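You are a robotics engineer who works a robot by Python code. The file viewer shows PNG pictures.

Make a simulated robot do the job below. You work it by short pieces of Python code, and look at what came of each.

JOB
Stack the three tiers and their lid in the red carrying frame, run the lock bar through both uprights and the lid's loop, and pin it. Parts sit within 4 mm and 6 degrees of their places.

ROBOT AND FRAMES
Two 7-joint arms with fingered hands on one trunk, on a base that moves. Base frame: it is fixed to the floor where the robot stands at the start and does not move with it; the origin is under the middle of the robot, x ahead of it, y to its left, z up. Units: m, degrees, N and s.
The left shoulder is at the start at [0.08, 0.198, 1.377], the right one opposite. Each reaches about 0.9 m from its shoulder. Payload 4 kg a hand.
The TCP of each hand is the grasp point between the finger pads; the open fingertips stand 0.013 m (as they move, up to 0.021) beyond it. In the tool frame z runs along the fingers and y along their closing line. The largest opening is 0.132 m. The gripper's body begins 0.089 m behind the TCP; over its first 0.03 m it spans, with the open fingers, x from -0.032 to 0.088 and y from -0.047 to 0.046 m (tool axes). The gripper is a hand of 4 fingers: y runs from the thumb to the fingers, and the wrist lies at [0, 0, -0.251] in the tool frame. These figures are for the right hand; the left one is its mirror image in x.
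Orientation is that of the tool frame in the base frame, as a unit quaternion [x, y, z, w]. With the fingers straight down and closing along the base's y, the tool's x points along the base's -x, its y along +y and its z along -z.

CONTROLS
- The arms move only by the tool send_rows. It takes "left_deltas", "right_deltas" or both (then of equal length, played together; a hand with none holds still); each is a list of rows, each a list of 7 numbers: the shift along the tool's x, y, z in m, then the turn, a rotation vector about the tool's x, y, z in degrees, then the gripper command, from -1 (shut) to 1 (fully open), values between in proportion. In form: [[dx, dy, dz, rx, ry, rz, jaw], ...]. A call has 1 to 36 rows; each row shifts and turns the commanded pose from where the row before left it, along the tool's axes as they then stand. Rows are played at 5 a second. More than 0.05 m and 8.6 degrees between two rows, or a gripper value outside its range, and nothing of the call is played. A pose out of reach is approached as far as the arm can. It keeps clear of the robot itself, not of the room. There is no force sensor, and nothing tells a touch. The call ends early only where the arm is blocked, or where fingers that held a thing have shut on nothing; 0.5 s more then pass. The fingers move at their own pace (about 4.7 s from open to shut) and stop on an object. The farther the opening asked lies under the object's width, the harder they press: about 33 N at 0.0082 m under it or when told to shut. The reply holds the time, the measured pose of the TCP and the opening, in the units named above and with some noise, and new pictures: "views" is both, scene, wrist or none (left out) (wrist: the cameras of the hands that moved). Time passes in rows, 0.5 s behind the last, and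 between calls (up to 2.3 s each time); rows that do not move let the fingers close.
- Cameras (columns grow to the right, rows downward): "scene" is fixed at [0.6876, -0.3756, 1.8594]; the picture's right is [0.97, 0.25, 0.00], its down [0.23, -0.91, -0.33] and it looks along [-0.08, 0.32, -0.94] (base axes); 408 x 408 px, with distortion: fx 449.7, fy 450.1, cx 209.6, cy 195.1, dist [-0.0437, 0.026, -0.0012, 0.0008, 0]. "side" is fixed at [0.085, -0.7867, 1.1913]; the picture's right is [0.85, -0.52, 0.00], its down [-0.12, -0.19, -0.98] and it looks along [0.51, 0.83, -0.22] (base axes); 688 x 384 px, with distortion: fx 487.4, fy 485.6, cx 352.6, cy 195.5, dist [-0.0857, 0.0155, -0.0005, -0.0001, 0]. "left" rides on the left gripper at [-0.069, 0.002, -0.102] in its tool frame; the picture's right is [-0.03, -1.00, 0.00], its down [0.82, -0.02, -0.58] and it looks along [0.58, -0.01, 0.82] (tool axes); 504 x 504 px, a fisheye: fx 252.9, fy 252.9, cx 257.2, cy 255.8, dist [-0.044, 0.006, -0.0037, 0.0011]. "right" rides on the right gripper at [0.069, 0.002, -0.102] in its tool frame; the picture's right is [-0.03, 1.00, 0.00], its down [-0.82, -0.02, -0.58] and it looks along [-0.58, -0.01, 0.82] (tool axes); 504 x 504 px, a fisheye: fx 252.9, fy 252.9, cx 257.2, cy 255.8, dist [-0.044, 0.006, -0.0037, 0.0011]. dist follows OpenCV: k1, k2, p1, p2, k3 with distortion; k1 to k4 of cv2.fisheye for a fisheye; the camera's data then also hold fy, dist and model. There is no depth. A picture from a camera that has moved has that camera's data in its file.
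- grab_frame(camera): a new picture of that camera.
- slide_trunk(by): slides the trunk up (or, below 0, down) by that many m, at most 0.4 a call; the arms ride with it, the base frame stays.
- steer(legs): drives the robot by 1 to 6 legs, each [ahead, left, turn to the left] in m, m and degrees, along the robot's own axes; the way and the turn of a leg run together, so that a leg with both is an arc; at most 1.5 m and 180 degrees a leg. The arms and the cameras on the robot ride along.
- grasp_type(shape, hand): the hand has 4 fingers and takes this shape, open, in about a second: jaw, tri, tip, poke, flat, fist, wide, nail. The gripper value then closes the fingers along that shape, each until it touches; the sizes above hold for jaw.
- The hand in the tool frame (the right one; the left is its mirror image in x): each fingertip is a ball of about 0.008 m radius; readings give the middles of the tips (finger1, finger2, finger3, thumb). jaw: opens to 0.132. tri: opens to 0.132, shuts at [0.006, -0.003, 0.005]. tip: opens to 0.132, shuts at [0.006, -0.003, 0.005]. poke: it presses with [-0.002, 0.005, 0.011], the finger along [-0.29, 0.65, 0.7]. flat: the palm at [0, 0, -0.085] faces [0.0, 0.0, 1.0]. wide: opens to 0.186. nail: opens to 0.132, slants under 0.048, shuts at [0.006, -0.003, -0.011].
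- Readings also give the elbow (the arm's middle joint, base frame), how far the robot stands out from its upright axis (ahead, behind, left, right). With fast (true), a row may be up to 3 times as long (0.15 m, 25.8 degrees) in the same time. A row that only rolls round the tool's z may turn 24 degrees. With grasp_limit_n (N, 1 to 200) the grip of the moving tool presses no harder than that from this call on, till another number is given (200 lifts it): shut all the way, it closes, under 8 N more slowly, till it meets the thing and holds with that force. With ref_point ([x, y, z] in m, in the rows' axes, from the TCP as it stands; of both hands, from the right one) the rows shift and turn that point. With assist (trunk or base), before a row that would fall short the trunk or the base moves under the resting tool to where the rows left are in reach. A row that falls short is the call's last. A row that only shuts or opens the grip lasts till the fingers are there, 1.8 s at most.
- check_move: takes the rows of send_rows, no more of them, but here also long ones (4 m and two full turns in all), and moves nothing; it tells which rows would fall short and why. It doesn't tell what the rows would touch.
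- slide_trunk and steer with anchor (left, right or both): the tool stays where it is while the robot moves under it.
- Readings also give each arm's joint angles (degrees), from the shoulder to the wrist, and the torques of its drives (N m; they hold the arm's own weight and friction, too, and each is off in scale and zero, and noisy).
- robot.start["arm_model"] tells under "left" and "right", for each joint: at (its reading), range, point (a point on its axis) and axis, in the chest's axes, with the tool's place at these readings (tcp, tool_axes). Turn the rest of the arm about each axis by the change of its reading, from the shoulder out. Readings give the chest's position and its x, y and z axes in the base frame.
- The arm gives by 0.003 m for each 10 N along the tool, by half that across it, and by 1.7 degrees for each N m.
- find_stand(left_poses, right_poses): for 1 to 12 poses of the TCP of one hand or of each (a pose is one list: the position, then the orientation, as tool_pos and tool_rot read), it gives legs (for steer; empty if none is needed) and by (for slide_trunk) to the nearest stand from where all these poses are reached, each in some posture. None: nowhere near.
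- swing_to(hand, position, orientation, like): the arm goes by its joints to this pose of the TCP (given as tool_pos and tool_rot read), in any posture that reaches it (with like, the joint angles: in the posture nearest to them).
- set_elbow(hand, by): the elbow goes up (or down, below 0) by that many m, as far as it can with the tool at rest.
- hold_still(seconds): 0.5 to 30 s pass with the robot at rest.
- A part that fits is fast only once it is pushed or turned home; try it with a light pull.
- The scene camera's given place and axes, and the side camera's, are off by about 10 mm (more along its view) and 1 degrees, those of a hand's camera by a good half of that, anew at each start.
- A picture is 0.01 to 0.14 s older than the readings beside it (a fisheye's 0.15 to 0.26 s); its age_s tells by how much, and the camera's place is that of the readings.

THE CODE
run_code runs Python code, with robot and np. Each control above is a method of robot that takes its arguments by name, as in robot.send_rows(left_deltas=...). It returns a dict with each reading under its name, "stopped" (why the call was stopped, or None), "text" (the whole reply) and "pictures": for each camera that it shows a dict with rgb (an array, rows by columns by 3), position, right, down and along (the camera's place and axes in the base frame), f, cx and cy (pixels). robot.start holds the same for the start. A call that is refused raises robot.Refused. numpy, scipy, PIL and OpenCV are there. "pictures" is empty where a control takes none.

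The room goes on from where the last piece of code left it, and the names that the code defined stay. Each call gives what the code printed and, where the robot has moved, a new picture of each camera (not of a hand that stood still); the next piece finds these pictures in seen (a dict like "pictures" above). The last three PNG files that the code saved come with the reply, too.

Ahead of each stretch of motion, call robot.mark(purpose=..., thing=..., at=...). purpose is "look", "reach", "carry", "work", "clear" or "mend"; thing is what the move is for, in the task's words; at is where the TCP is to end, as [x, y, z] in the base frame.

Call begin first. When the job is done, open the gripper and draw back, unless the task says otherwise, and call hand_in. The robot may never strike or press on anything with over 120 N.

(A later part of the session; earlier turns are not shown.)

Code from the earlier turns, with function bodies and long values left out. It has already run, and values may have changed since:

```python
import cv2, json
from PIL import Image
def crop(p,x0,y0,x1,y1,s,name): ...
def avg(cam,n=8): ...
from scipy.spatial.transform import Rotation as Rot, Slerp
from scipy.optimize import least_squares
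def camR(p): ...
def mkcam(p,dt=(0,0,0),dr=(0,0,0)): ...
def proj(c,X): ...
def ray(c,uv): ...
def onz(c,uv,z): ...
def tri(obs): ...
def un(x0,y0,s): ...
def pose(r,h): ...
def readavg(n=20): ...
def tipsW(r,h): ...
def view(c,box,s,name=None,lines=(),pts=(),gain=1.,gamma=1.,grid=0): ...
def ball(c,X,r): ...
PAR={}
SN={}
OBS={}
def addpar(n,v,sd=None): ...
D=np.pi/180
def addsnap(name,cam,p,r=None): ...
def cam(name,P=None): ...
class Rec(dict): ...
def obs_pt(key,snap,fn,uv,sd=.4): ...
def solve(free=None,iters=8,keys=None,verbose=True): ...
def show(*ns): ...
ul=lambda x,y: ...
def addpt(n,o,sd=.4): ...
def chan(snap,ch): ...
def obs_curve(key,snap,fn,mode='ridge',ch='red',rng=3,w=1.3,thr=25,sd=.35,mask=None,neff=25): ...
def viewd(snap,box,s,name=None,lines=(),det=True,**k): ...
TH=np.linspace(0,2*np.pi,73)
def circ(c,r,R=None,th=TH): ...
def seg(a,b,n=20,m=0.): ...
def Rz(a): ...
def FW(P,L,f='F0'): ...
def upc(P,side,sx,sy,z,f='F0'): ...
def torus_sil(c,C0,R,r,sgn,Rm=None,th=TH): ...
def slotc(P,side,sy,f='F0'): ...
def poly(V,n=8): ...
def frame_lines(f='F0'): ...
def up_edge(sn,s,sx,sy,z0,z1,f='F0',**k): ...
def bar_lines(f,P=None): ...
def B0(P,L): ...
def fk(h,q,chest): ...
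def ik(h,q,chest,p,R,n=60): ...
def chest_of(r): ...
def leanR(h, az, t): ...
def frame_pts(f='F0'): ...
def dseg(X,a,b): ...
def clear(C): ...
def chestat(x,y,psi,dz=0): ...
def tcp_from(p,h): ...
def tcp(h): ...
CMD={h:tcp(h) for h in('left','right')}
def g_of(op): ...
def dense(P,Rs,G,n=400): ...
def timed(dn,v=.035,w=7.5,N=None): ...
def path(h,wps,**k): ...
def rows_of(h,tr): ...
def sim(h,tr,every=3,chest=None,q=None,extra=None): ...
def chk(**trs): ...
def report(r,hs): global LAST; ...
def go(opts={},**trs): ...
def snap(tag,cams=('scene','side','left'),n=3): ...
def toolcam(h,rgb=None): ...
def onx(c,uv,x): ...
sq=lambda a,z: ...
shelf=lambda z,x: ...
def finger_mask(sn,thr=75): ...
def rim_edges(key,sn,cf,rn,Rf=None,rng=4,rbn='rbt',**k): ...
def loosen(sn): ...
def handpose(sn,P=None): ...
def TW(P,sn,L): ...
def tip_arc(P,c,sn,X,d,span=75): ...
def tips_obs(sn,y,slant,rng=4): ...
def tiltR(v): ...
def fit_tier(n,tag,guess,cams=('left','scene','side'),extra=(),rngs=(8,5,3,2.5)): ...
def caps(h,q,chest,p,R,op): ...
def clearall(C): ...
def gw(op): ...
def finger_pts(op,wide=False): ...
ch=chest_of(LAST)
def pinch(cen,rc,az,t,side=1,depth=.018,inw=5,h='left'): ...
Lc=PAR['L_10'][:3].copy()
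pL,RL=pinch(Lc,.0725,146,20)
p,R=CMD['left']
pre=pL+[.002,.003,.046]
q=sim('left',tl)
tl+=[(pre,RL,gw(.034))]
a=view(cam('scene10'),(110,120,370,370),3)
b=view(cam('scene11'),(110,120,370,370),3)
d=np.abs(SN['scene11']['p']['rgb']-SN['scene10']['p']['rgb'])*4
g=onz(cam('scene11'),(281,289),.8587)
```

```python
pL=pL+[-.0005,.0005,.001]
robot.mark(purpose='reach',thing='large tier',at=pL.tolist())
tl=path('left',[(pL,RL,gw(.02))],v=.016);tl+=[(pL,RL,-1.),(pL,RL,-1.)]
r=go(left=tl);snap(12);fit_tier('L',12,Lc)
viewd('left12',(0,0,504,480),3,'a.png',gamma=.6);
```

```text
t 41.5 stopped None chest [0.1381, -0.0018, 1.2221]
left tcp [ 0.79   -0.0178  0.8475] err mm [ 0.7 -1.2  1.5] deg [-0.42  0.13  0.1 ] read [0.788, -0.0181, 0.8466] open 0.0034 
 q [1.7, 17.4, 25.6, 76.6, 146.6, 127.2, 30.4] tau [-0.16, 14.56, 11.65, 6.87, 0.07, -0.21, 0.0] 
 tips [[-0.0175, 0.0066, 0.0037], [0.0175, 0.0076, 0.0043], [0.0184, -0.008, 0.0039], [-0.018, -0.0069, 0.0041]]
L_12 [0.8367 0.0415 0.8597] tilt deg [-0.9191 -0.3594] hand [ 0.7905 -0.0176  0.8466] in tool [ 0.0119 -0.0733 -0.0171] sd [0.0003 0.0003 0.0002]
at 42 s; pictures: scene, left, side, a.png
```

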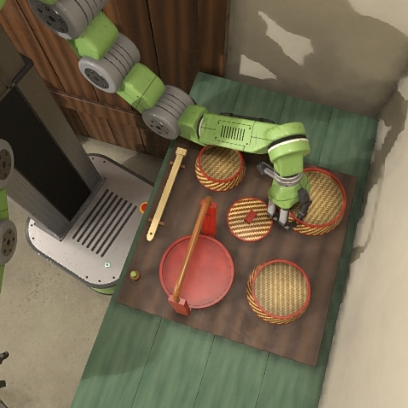

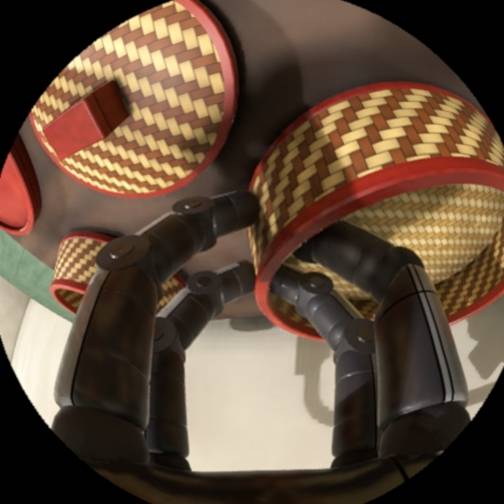

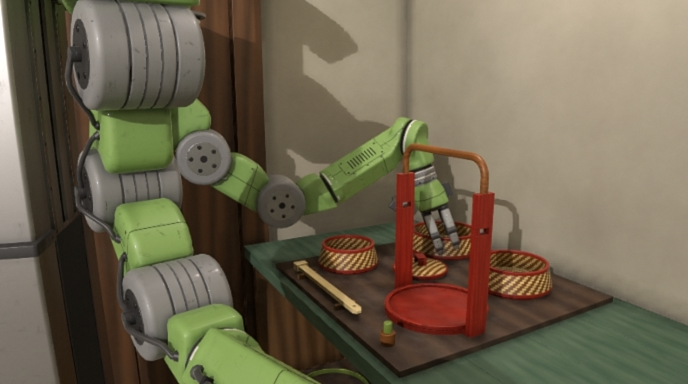

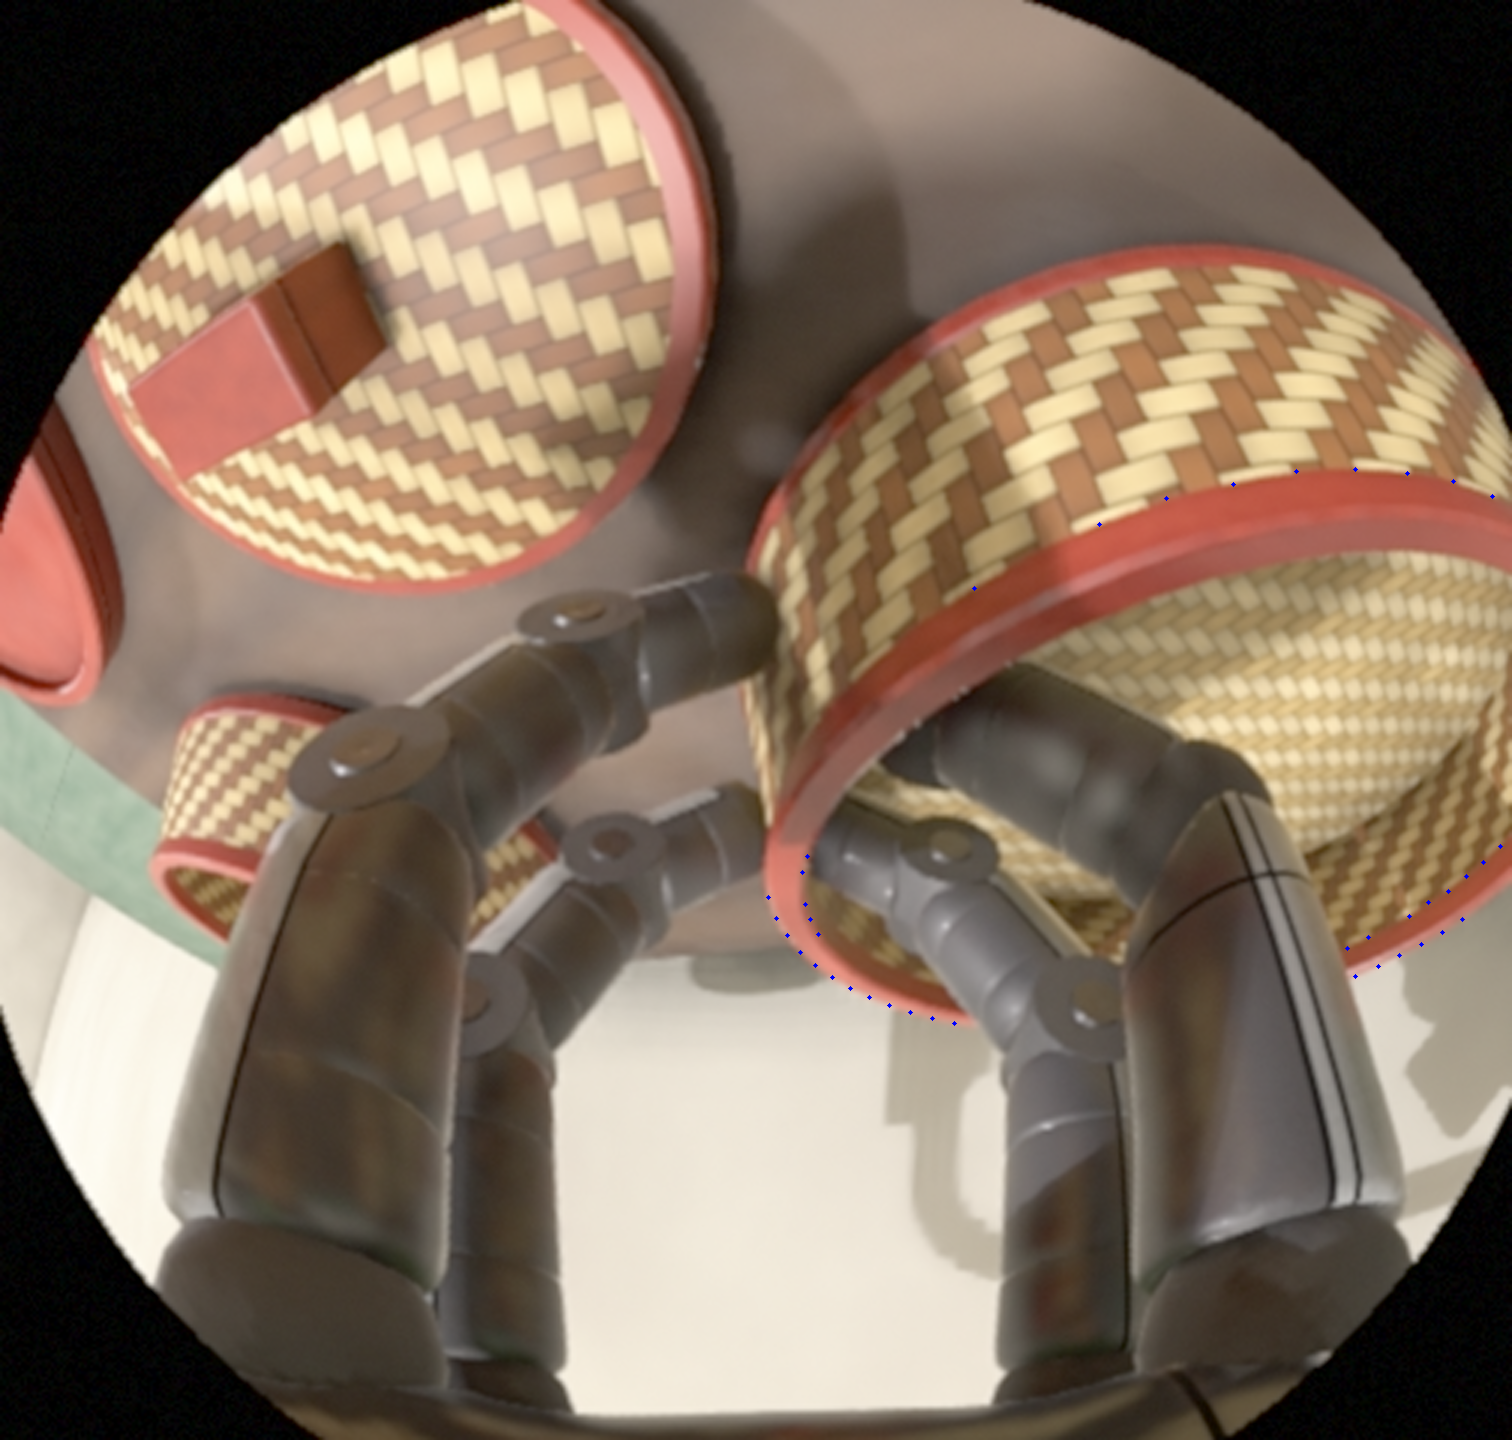

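```python
addpar('band',[.003,.0025],.001)
def band_sil(c,C0,R,ab,sgn,Rm=None,th=TH,rc=.0012):
    Rm=np.eye(3) if Rm is None else Rm
    X=circ(C0,R,Rm,th);er=circ([0,0,0],1,Rm,th);t=circ([0,0,0],1,Rm,th+np.pi/2);ez=Rm[:,2];n=sgn*np.cross(X-c['t'],t);n/=np.linalg.norm(n,axis=1)[:,None]
    return X+np.tanh(8*np.sum(n*er,1))[:,None]*(ab[0]-rc)*er+np.tanh(8*n@ez)[:,None]*(ab[1]-rc)*ez+rc*n
def rim_edges(key,sn,cf,rn,Rf=None,rng=4,**k):
    m0=finger_mask(sn);o=[];m=lambda X,q,c:m0(X,q,c)&(np.hypot(q[:,0]-257,q[:,1]-256)<255)
    for sg,mode in((1,'up'),(-1,'down')):
        o.append(obs_curve(f'{key}{sg}_{sn}',sn,lambda P,c,sg=sg:band_sil(c,cf(P),P[rn][0],P['band'],sg,None if Rf is None else Rf(P)),mode=mode,rng=rng,thr=18,mask=m,sd=.45,neff=15,**k))
    return o
for it in range(2):
    for sn in['left1','left2']: rim_edges('rimS',sn,lambda P:P['S0'],'rS',rng=3)
    rim_edges('rimL','left3',lambda P:P['L0'],'rL',rng=3)
    for t in(4,5,6,7,8,9,10,11,12): rim_edges('rimL',f'left{t}',lambda P,t=t:P[f'L_{t}'][:3],'rL',Rf=lambda P,t=t:tiltR(P[f'L_{t}'][3:]),rng=4)
    OBS['Lflat']=lambda P:np.concatenate([np.r_[(P[f'L_{t}'][2]-P['L0'][2])/.0002,P[f'L_{t}'][3:]/.0005] for t in(4,6,7,10,11)])
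    solve()
show('band','rL','rS','L0','F0','zb','slot','cam_left','int_left','L_12','M1')
robot.mark(purpose='carry',thing='large tier',at=[.545,-.24,.857])
r=go(left=path('left',[(pL+[0,0,.025],)],v=.012));snap(13)
fit_tier('L',13,PAR['L_12'][:3]+[0,0,.024],rngs=(16,12,8,5,3,2.5))
viewd('left13',(0,0,504,380),3,'a.png',gamma=.7);viewd('side13',(380,170,560,300),6,'b.png',gamma=.7);
```

```text
iters 6 rms 0.6040697674418605 worst [('rimL-1_left12', 4.8), ('tipe0_left3', 2.4), ('rimL-1_left4', 2.2), ('rimL-1_left5', 2.1), ('rimS1_left1', 1.8), ('rimL-1_left11', 1.8), ('rimS-1_left2', 1.7), ('p_board_nl_scene0', 1.6)]
iters 3 rms 0.5540697674418605 worst [('tipe0_left3', 2.3), ('rimS1_left1', 1.9), ('rimS-1_left2', 1.7), ('p_board_nl_scene0', 1.6), ('lid_right0', 1.5), ('tipe3_left3', 1.5), ('p_board_nr_side0', 1.4), ('p_board_fr_scene0', 1.4)]
band [0.0027 0.0033] +- [0. 0.]
rL [0.0733] +- [0.0001]
rS [0.0533] +- [0.0001]
L0 [0.8383 0.0503 0.8585] +- [0.0005 0.0003 0.0003]
F0 [ 0.6063 -0.1954 -0.0491] +- [0.0003 0.0003 0.0017]
zb [0.8106] +- [0.0004]
slot [0.9806 0.0193 0.012 ] +- [ 0.0005 31.6228 31.6228]
cam_left [-0.0001 -0.0014  0.0146 -0.0076 -0.008   0.0111] +- [0.0002 0.0002 0.0003 0.0017 0.0021 0.0007]
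int_left [-0.0068 -0.3863  0.4142] +- [0.0013 0.4315 0.3787]
L_12 [ 0.8365  0.0423  0.8597 -0.0078 -0.0012] +- [0.0005 0.0004 0.0004 0.0024 0.0026]
M1 [ 0.8032 -0.192   0.8589] +- [0.0004 0.0004 0.0004]
t 43.0 stopped None chest [0.138, -0.0018, 1.2221]
left tcp [ 0.7887 -0.0157  0.872 ] err mm [-0.5  0.9  1. ] deg [-0.29  0.09  0.06] read [0.7873, -0.0167, 0.872] open 0.0034 
 q [1.8, 17.9, 28.6, 76.4, 143.2, 132.6, 27.5] tau [0.18, 15.64, 11.33, 6.48, 0.17, -0.35, 0.02] 
 tips [[-0.0175, 0.0066, 0.0037], [0.0175, 0.0076, 0.0043], [0.0184, -0.008, 0.0039], [-0.018, -0.0069, 0.0041]]
L_13 [0.8363 0.0432 0.8854] tilt deg [-0.3905 -0.1623] hand [ 0.7897 -0.0165  0.8722] in tool [ 0.012  -0.074  -0.0172] sd [0.0003 0.0003 0.0002]
at 43 s; pictures: scene, left, side, a.png, b.png
```

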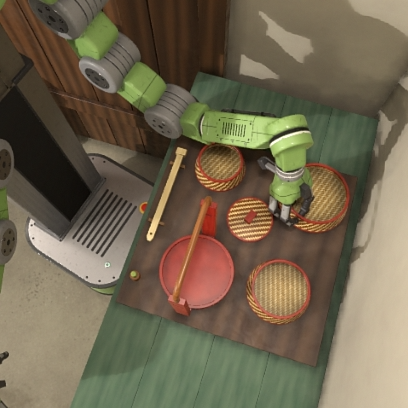

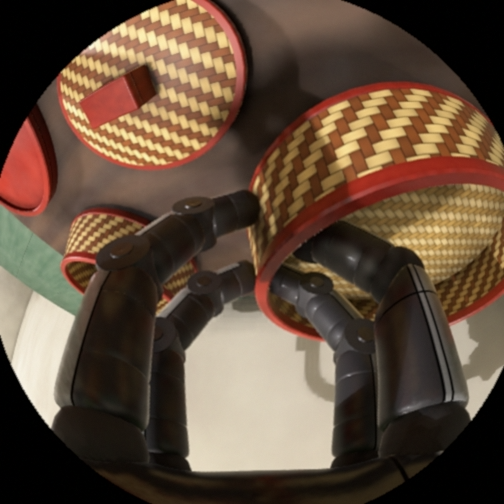

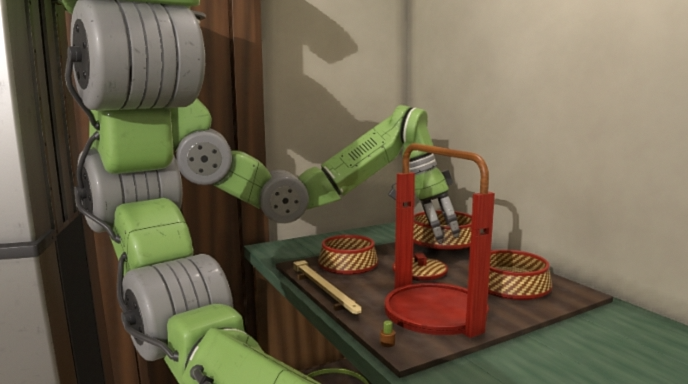

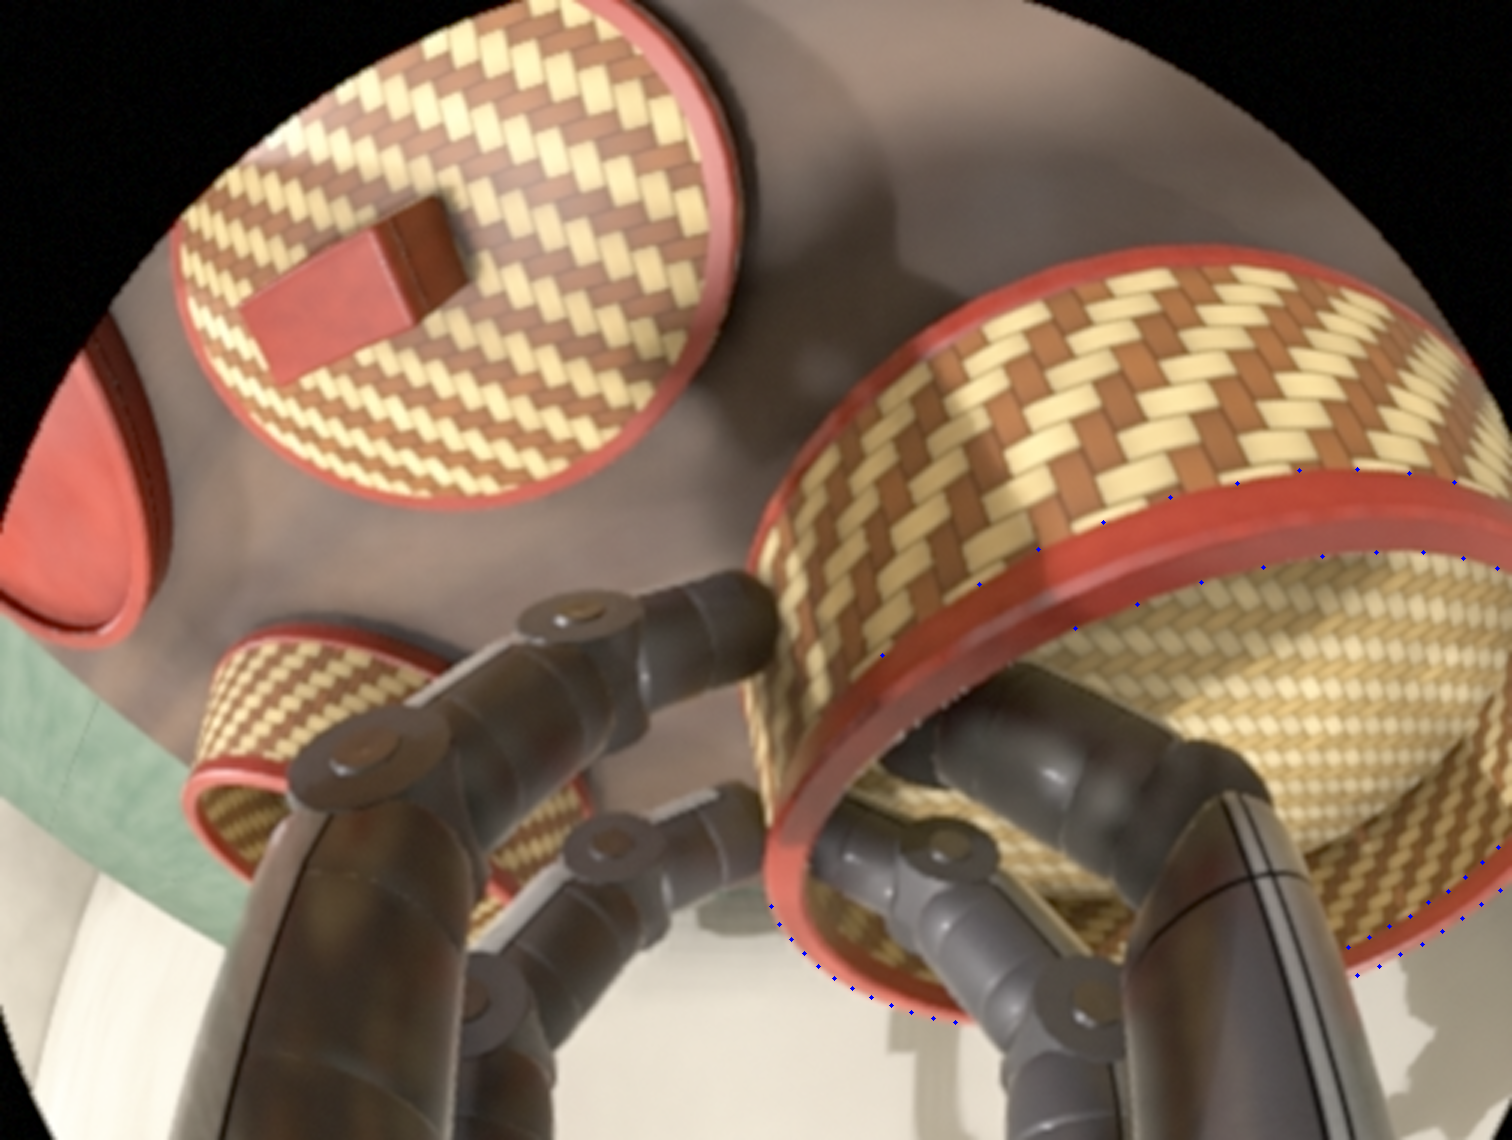

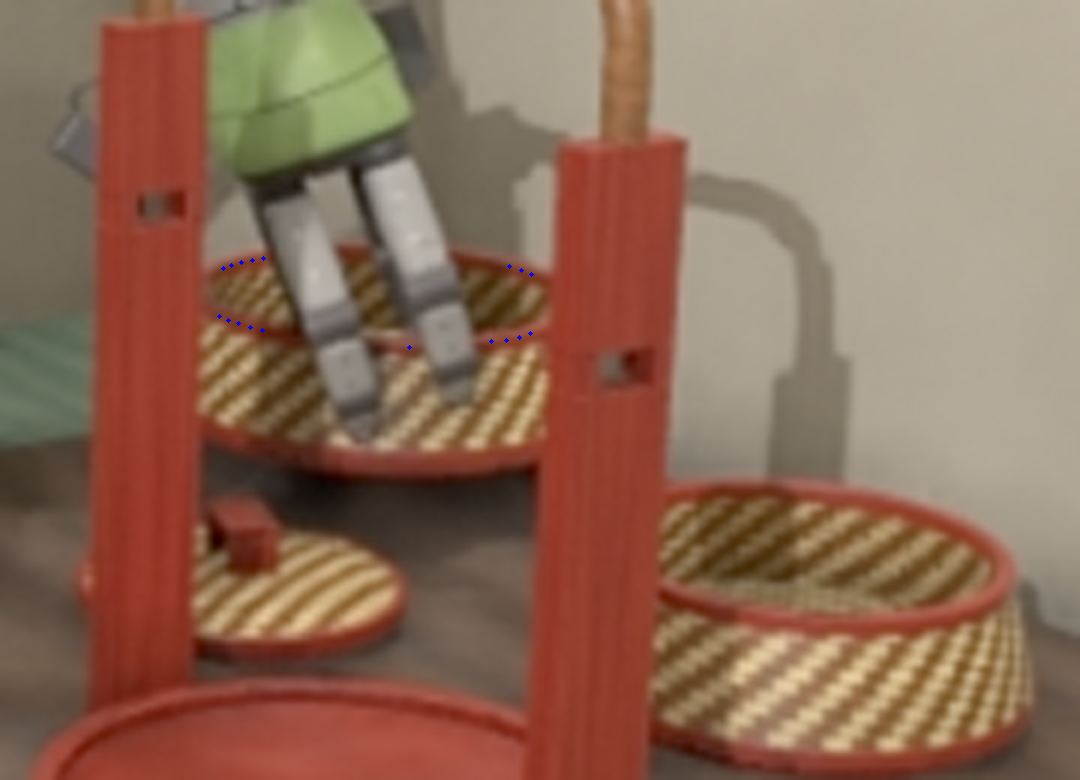

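```python
FP=frame_pts();Fc=PAR['F0']
def held(nm,sn):
    p,R=handpose(sn);v=PAR[nm];return R.T@(v[:3]-p),R.T@tiltR(v[3:])[:,2]
def level(R,n):
    a=np.cross(R@n,[0,0,1]);return cv2.Rodrigues(a)[0]@R
off,nrm=held('L_13','left13');Rl=level(CMD['left'][1],nrm)
def wp(c,dyaw): R=Rz(dyaw*D)@Rl;return (np.array(c)-R@off,R)
def tiergap(rb):
    return lambda p,R:'gap %d'%round(1e3*(np.linalg.norm(FP[FP[:,2]<1.03,:2]-(p+R@off)[:2],axis=1).min()-rb))
W=[wp([.775,.048,.924],0),wp([.63,.055,.93],4),wp([.52,.0,.928],4),wp([.478,-.095,.918],0),wp([.50,-.172,.912],-8),wp([.555,-.1925,.906],-15),wp([Fc[0],Fc[1],.888],-18)]
tl=path('left',W,v=.03);print(len(tl));sim('left',tl,1,extra=tiergap(.0855));chk(left=tl)
```

```text
23
0 [ 0.782 -0.016  0.878] [  2  17  30  77 141 135  26] 0.0 f2 0.115 ymax 0.237 elb z 0.97 gap 158
1 [ 0.767 -0.014  0.891] [  1  14  34  79 138 140  23] 0.0 f2 0.103 ymax 0.237 elb z 0.97 gap 146
2 [ 0.742 -0.012  0.907] [  1   9  40  82 132 148  19] 0.0 f2 0.086 ymax 0.237 elb z 0.97 gap 128
3 [ 0.713 -0.011  0.912] [  0   2  45  86 127 153  16] 0.0 f2 0.069 ymax 0.237 elb z 0.97 gap 108
4 [ 0.684 -0.01   0.914] [ -2  -5  50  90 123 157  14] 0.0 f2 0.054 ymax 0.241 elb z 0.96 gap 91
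5 [ 0.654 -0.009  0.915] [ -3 -12  54  94 120 160  14] 0.0 f2 0.043 ymax 0.248 elb z 0.96 gap 76
6 [ 0.625 -0.008  0.916] [ -5 -20  59  97 119 160  16] 0.0 f2 0.042 ymax 0.257 elb z 0.96 gap 67
7 [ 0.595 -0.008  0.917] [ -7 -26  61 102 117 161  17] 0.0 f2 0.044 ymax 0.266 elb z 0.95 gap 63
8 [ 0.566 -0.011  0.916] [-10 -32  62 107 115 162  19] 0.0 f1 0.052 ymax 0.276 elb z 0.95 gap 58
9 [ 0.538 -0.021  0.916] [-15 -35  62 111 113 162  23] 0.0 f0 0.062 ymax 0.287 elb z 0.95 gap 48
10 [ 0.512 -0.035  0.916] [-22 -37  61 114 110 162  28] 0.0 f0 0.073 ymax 0.299 elb z 0.95 gap 40
11 [ 0.488 -0.053  0.915] [-29 -38  60 116 107 162  34] 0.0 f0 0.086 ymax 0.311 elb z 0.95 gap 35
12 [ 0.468 -0.074  0.914] [-37 -38  60 116 105 162  39] 0.0 f1 0.099 ymax 0.318 elb z 0.95 gap 30
13 [ 0.451 -0.098  0.911] [-43 -35  59 114 103 162  43] 0.0 f1 0.11 ymax 0.32 elb z 0.95 gap 29
14 [ 0.438 -0.125  0.908] [-48 -31  57 111 101 162  46] 0.0 f2 0.121 ymax 0.315 elb z 0.94 gap 30
15 [ 0.431 -0.153  0.905] [-52 -26  55 108 101 161  49] 0.0 f2 0.127 ymax 0.304 elb z 0.94 gap 32
16 [ 0.433 -0.183  0.902] [-53 -19  52 104 103 159  49] 0.0 f2 0.131 ymax 0.288 elb z 0.94 gap 29
17 [ 0.439 -0.212  0.9  ] [-53 -12  48 100 107 156  49] 0.0 f0 0.137 ymax 0.269 elb z 0.94 gap 32
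18 [ 0.459 -0.232  0.897] [-50  -6  43  98 113 152  47] 0.0 f1 0.11 ymax 0.252 elb z 0.94 gap 28
19 [ 0.488 -0.238  0.894] [-45  -2  40  95 119 149  43] 0.0 f0 0.081 ymax 0.242 elb z 0.94 gap 17
20 [ 0.516 -0.238  0.886] [-41   1  37  94 124 146  41] 0.0 f0 0.057 ymax 0.237 elb z 0.94 gap 9
21 [ 0.534 -0.238  0.879] [-39   3  34  92 128 143  40] 0.0 f0 0.044 ymax 0.237 elb z 0.94 gap 9
22 [ 0.543 -0.238  0.875] [-37   5  33  92 130 141  40] 0.0 f0 0.039 ymax 0.237 elb z 0.94 gap 8
every row is in reach
left fingertips at the last pose, as now bent (base frame): [[0.526, -0.231, 0.866], [0.548, -0.257, 0.879], [0.56, -0.248, 0.877], [0.537, -0.223, 0.865]]
at 43 s; pictures: scene, side
```

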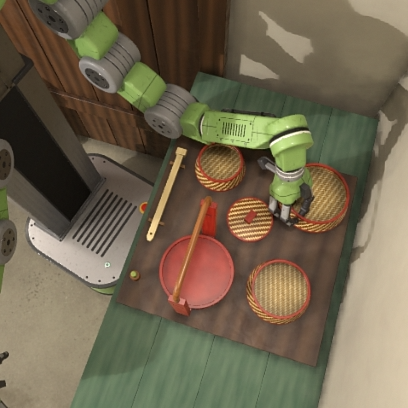

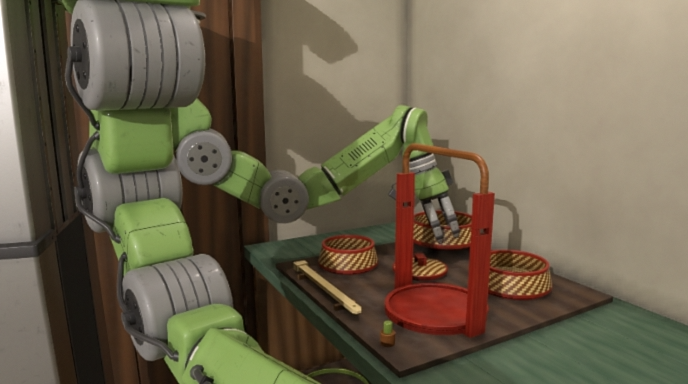

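```python
W=[wp([.775,.048,.924],0),wp([.63,.055,.93],4),wp([.52,.0,.928],4),wp([.478,-.095,.918],0),wp([.497,-.17,.913],-8),wp([.545,-.1924,.907],-16)]
r=go(left=path('left',W,v=.026));snap(14)
p,R=CMD['left'];fit_tier('L',14,p+R@off)
Ls=frame_lines()
viewd('left14',(0,0,504,480),3,'a.png',Ls,gamma=.7);viewd('side14',(330,170,560,350),6,'b.png',Ls,gamma=.7);
```

```text
t 48.1 stopped None chest [0.1355, -0.0024, 1.2223]
left tcp [ 0.4832 -0.2371  0.8958] err mm [-0.4 -0.3  2.3] deg [-0.01  0.2  -0.18] read [0.4831, -0.2377, 0.8967] open 0.0036 
 q [-45.4, -0.1, 36.8, 98.4, 117.1, 152.8, 38.9] tau [0.15, 10.67, 10.16, 6.31, 0.0, -0.42, 0.06] 
 tips [[-0.0175, 0.0066, 0.0037], [0.0175, 0.0076, 0.0043], [0.0184, -0.008, 0.0039], [-0.018, -0.0069, 0.0041]]
L_14 [ 0.5442 -0.1921  0.9093] tilt deg [-0.1899  0.3149] hand [ 0.483  -0.2367  0.8964] in tool [ 0.0114 -0.074  -0.0171] sd [0.0002 0.0002 0.0002]
at 48 s; pictures: scene, left, side, a.png, b.png
```

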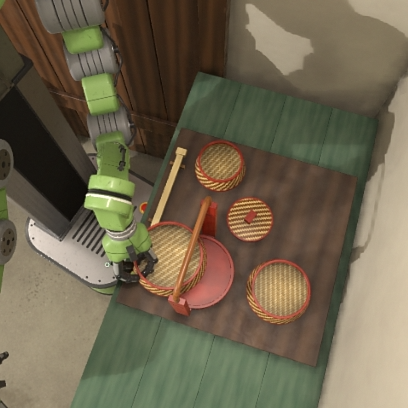

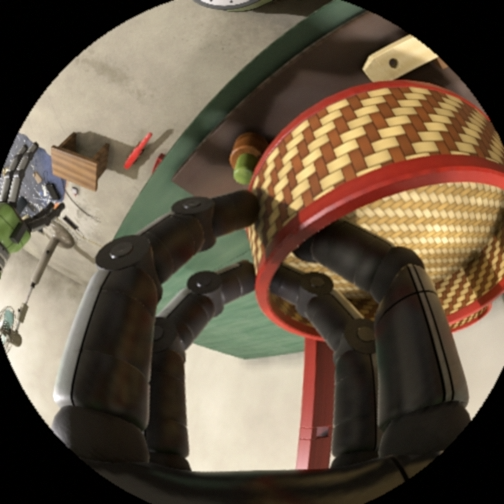

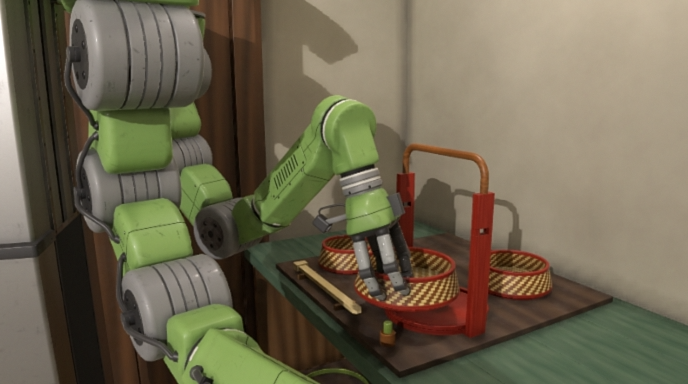

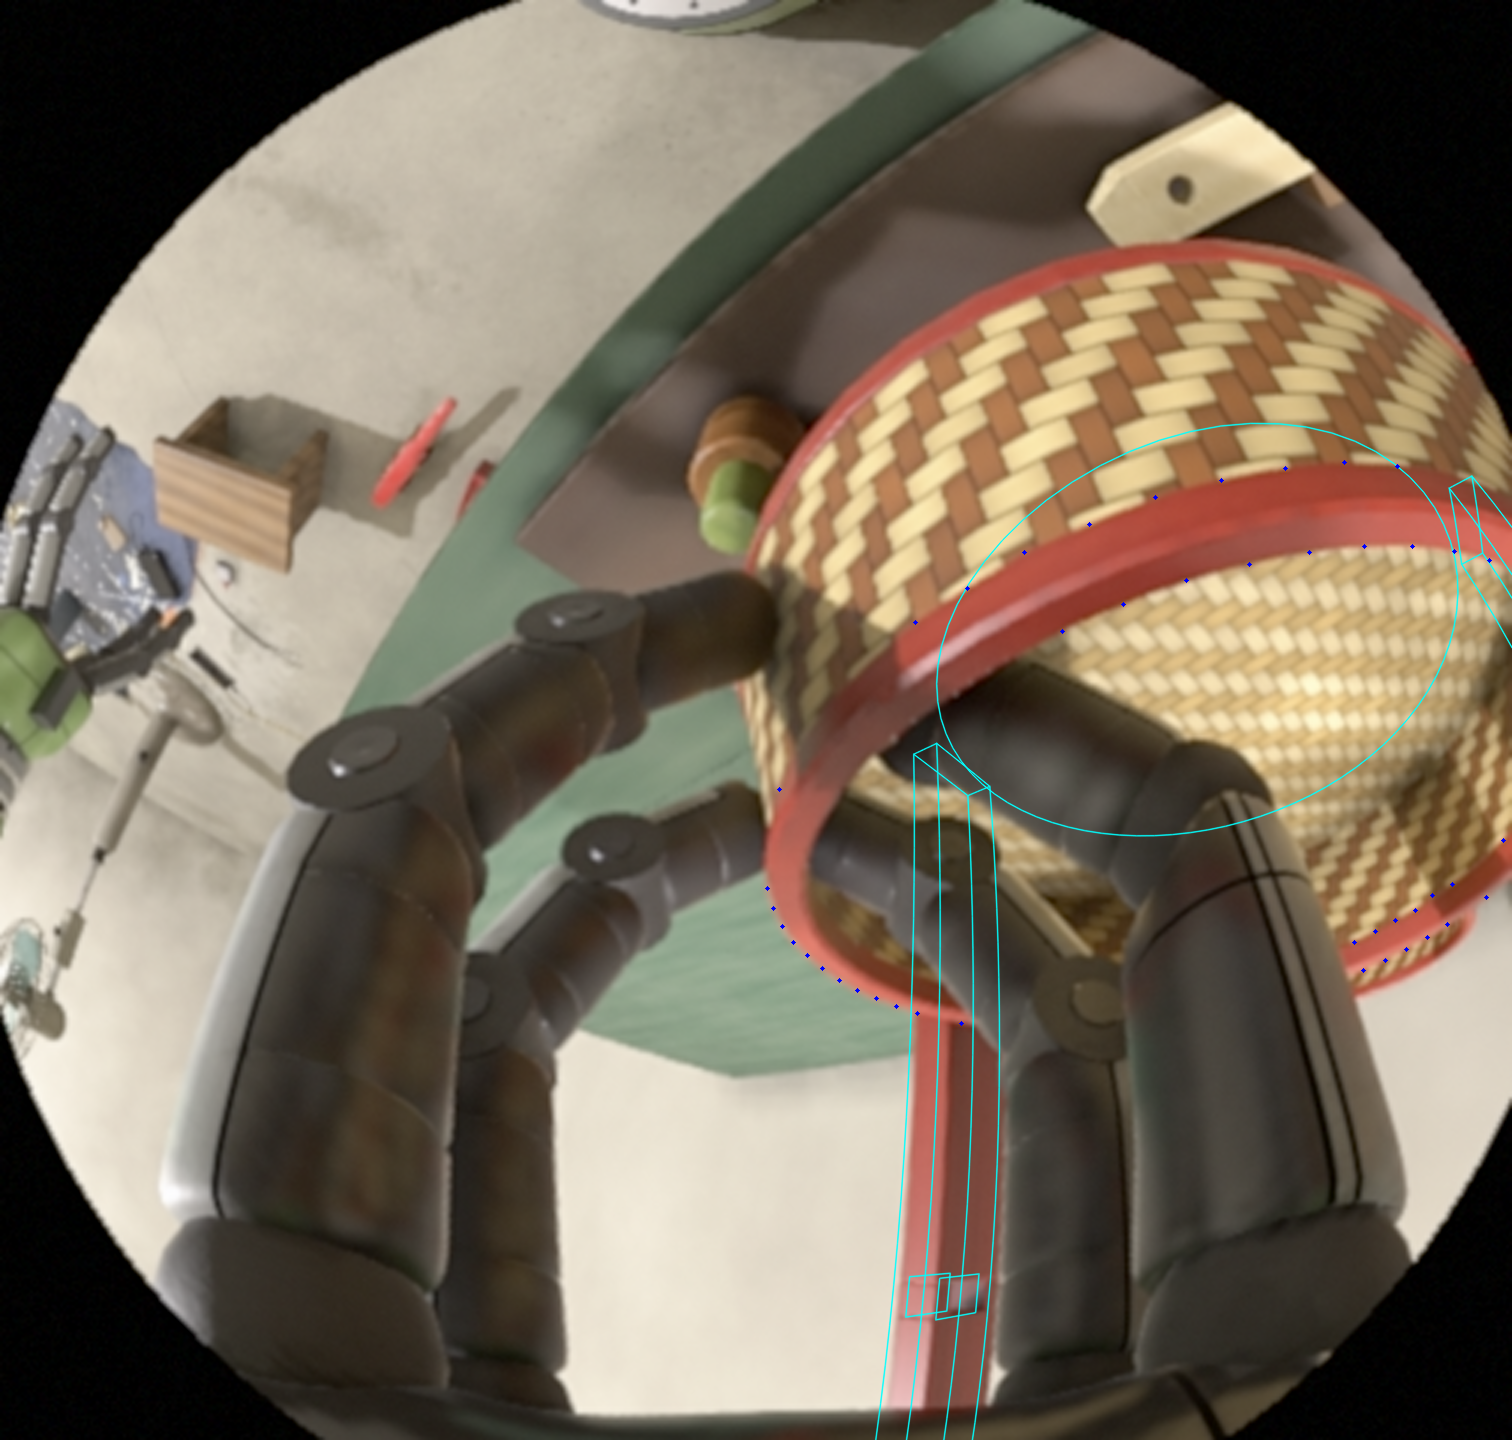

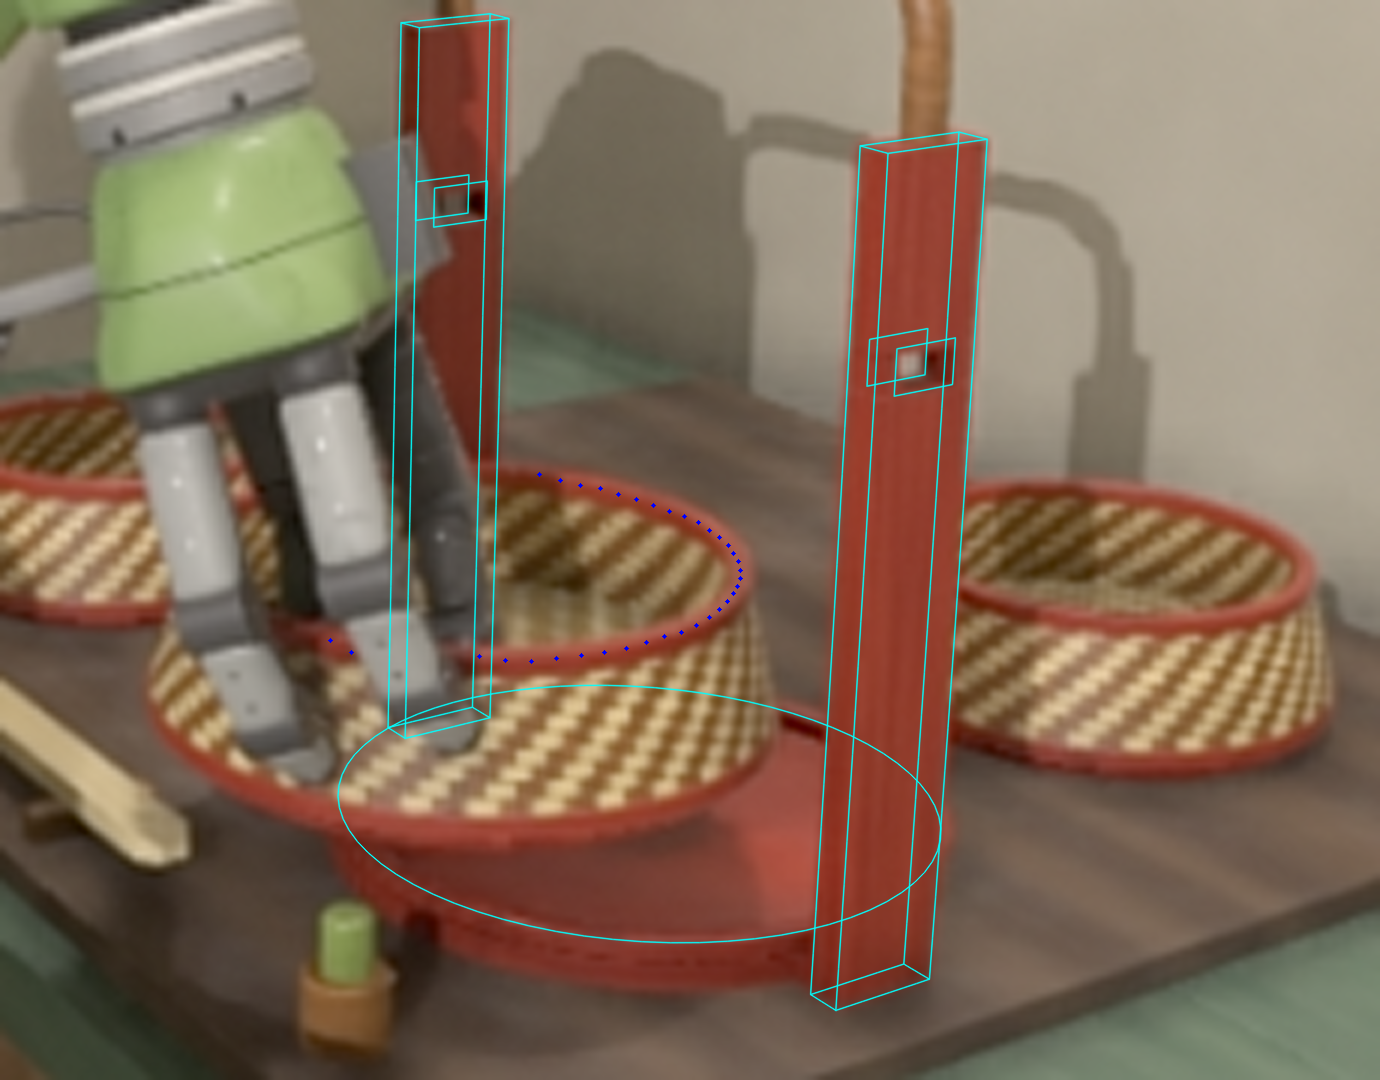

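```python
err=PAR['L_14'][:3]-(CMD['left'][0]+CMD['left'][1]@off);print(err)
W=[wp(np.array([.585,-.1944,.897])-err,-18),wp(np.array([Fc[0],Fc[1],.8825])-err,-19)]
r=go(left=path('left',W,v=.014));snap(15)
p,R=CMD['left'];fit_tier('L',15,p+R@off+err);print(Fc)
viewd('left15',(0,0,504,480),3,'a.png',Ls[-1:],gamma=.7);viewd('side15',(330,170,560,350),6,'b.png',gamma=.7);
```

```text
[-0.0008  0.0003  0.0023]
t 50.1 stopped None chest [0.1355, -0.0024, 1.2223]
left tcp [ 0.5437 -0.2385  0.8678] err mm [ 0.2 -1.7  1.1] deg [-0.11 -0.15 -0.27] read [0.542, -0.2385, 0.8681] open 0.0036 
 q [-37.4, 6.8, 27.6, 95.3, 130.3, 141.2, 38.9] tau [-0.04, 12.26, 10.21, 6.28, 0.05, -0.26, 0.03] 
 tips [[-0.0175, 0.0066, 0.0037], [0.0175, 0.0076, 0.0043], [0.0184, -0.008, 0.0039], [-0.018, -0.0069, 0.0041]]
L_15 [ 0.6061 -0.1953  0.8826] tilt deg [-0.1907  0.1606] hand [ 0.543  -0.2366  0.8692] in tool [ 0.0112 -0.0738 -0.0172] sd [0.0002 0.0002 0.0002]
[ 0.6063 -0.1954 -0.0491]
at 50 s; pictures: scene, left, side, a.png, b.png
```

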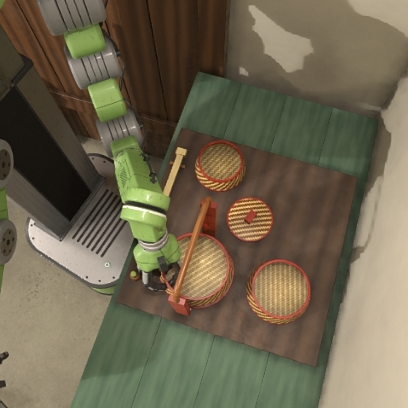

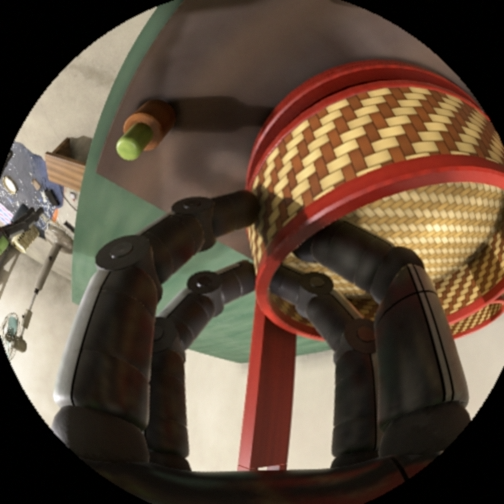

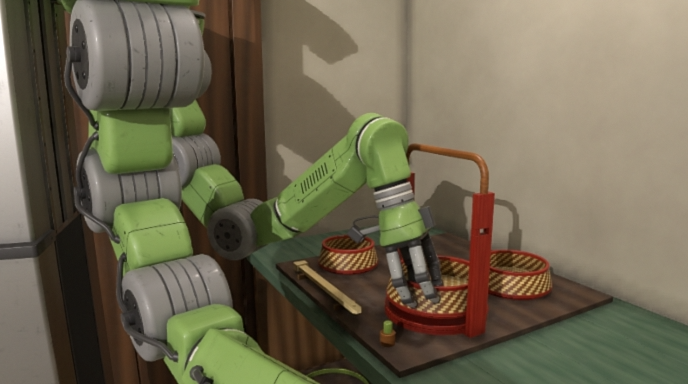

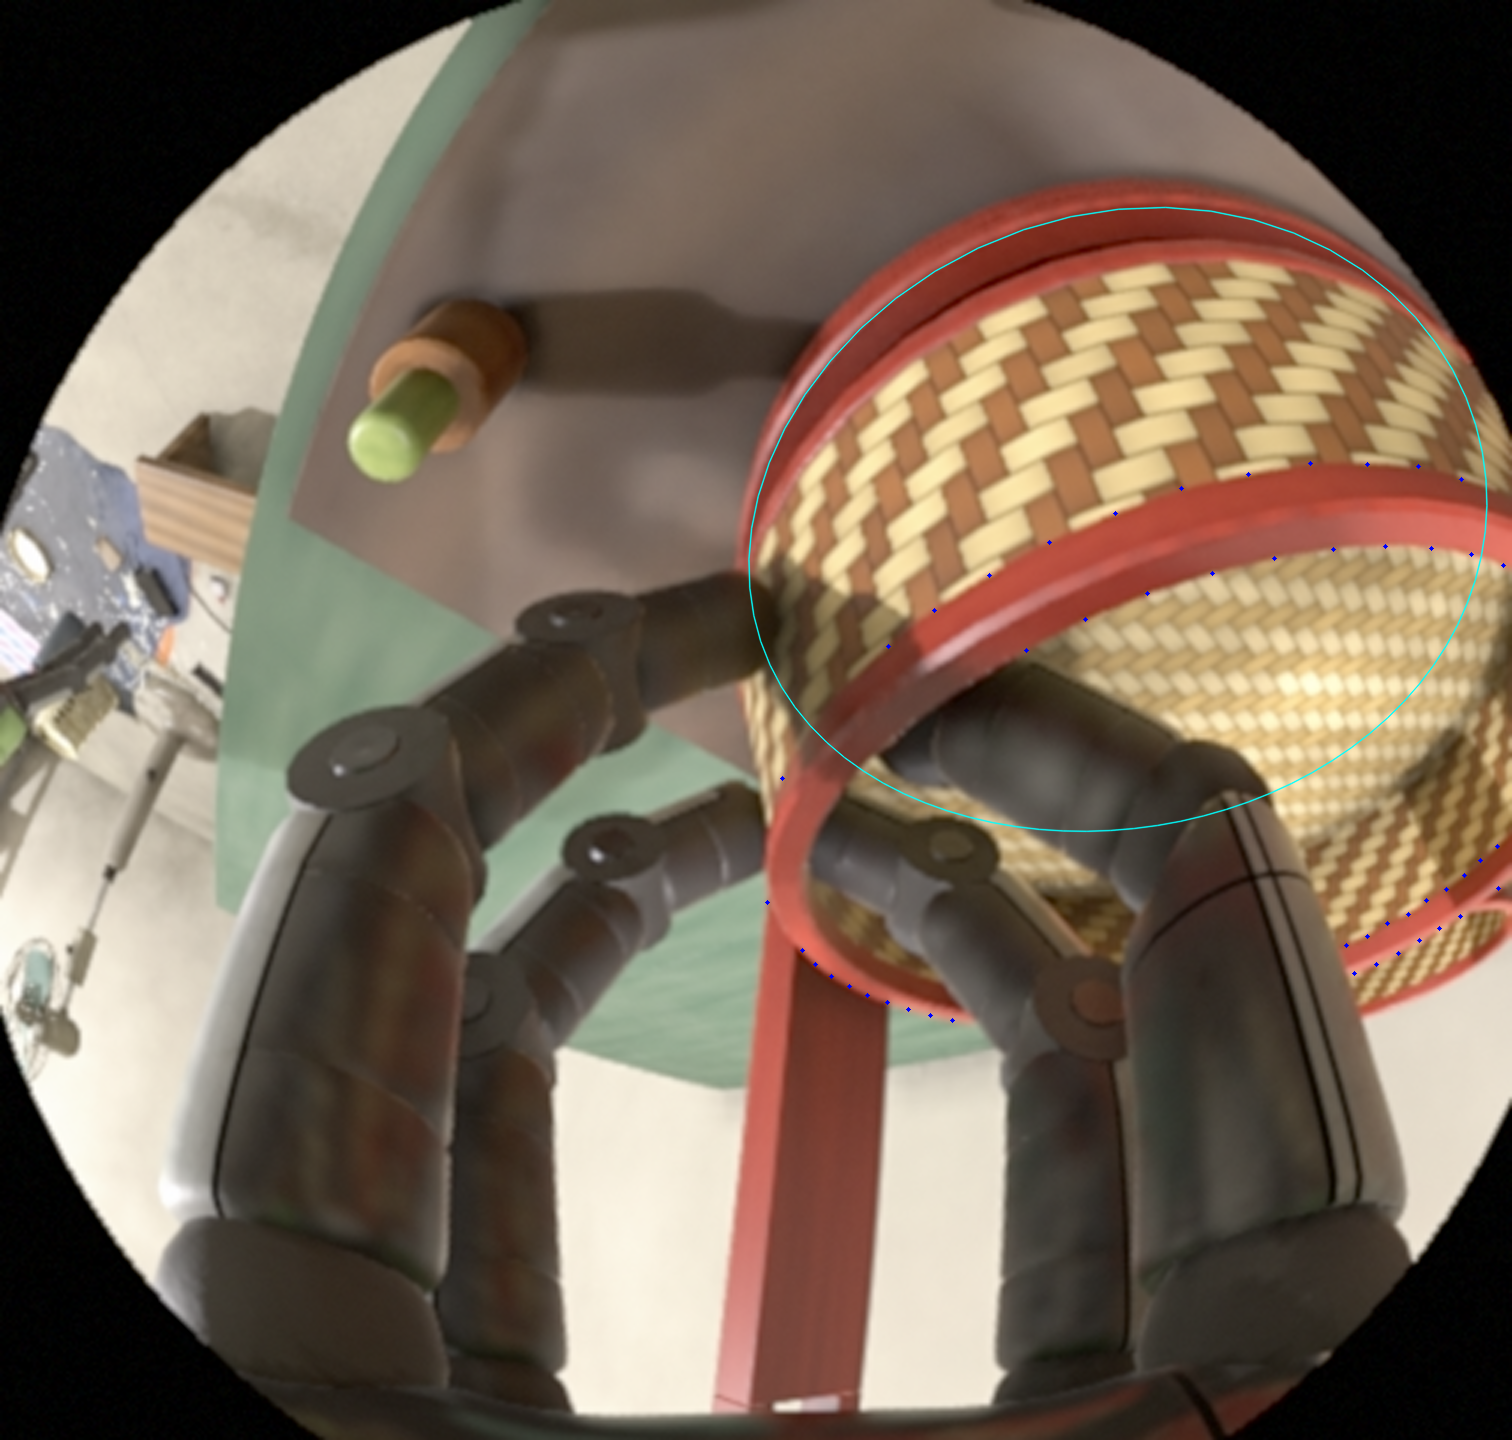

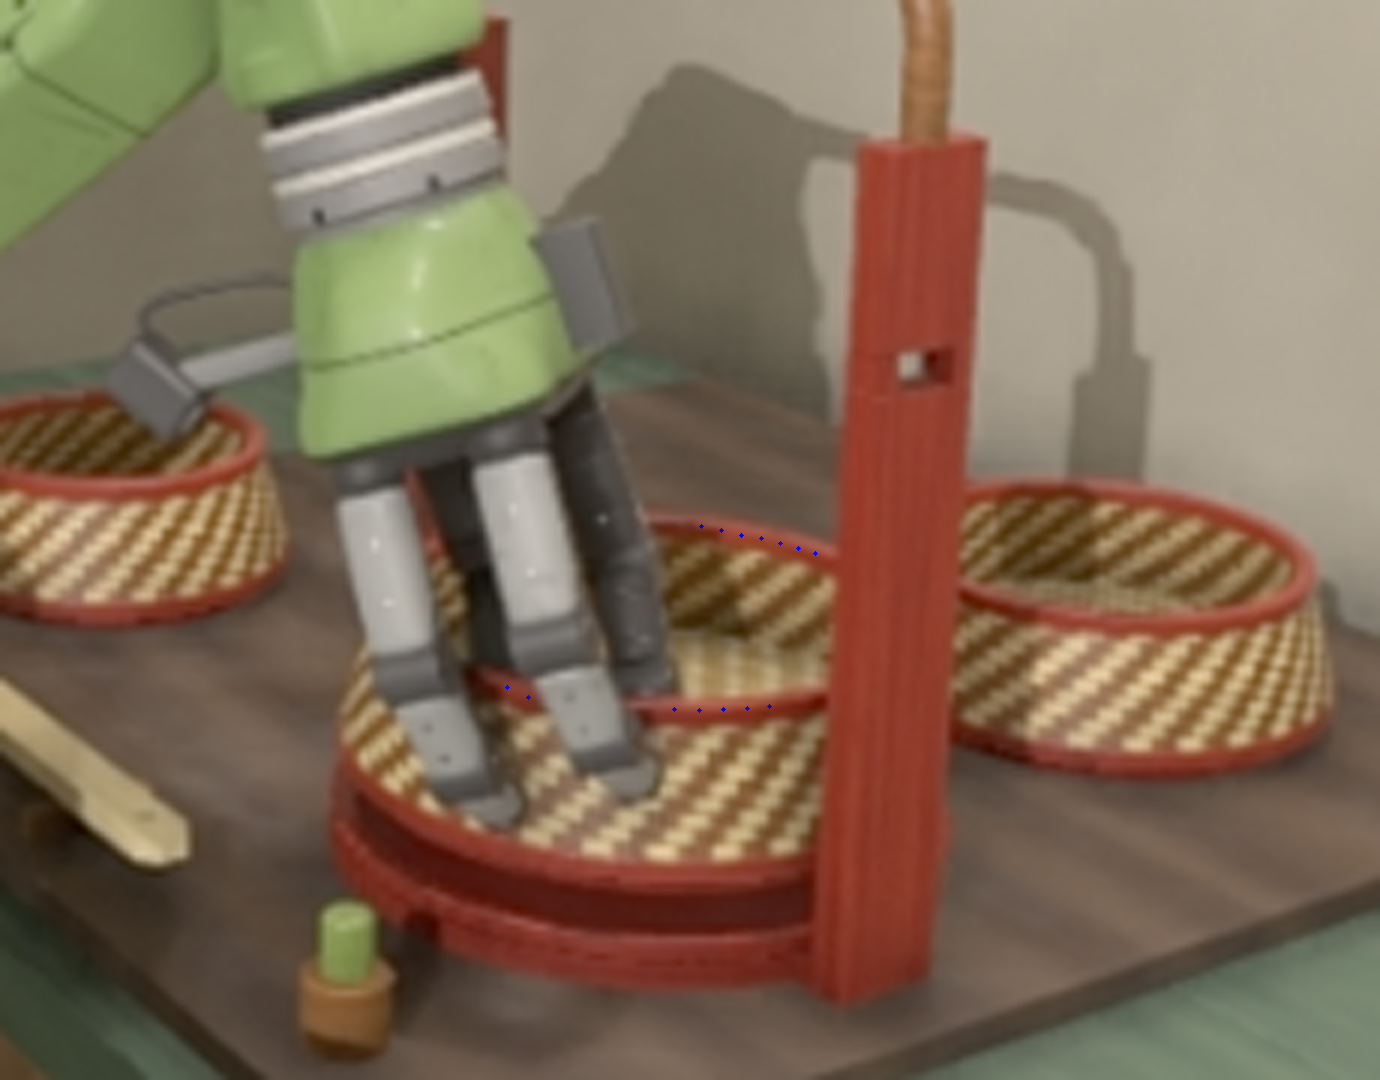

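```python
r=go(left=path('left',[(CMD['left'][0]+[.0002,0,-.013],)],v=.006));snap(16)
p,R=CMD['left'];fit_tier('L',16,p+R@off+err)
viewd('left16',(180,30,504,300),4,'a.png',gamma=.7,det=False);viewd('side16',(350,220,520,350),7,'b.png',gamma=.7,det=False);
```

```text
t 51.4 stopped None chest [0.1356, -0.0023, 1.2223]
left tcp [ 0.544  -0.2369  0.8567] err mm [ 0.3 -0.1  2.9] deg [ 0.03  0.01 -0.2 ] read [0.5415, -0.238, 0.855] open 0.0034 
 q [-37.3, 6.7, 25.5, 95.7, 132.7, 137.9, 41.0] tau [0.34, 12.31, 10.09, 6.56, 0.06, -0.46, 0.06] 
 tips [[-0.0175, 0.0066, 0.0037], [0.0175, 0.0076, 0.0043], [0.0184, -0.008, 0.0039], [-0.018, -0.0069, 0.0041]]
L_16 [ 0.6073 -0.1953  0.8693] tilt deg [-0.136   0.1333] hand [ 0.5442 -0.2368  0.8559] in tool [ 0.0112 -0.0738 -0.0176] sd [0.0002 0.0002 0.0002]
at 51 s; pictures: scene, left, side, a.png, b.png
```

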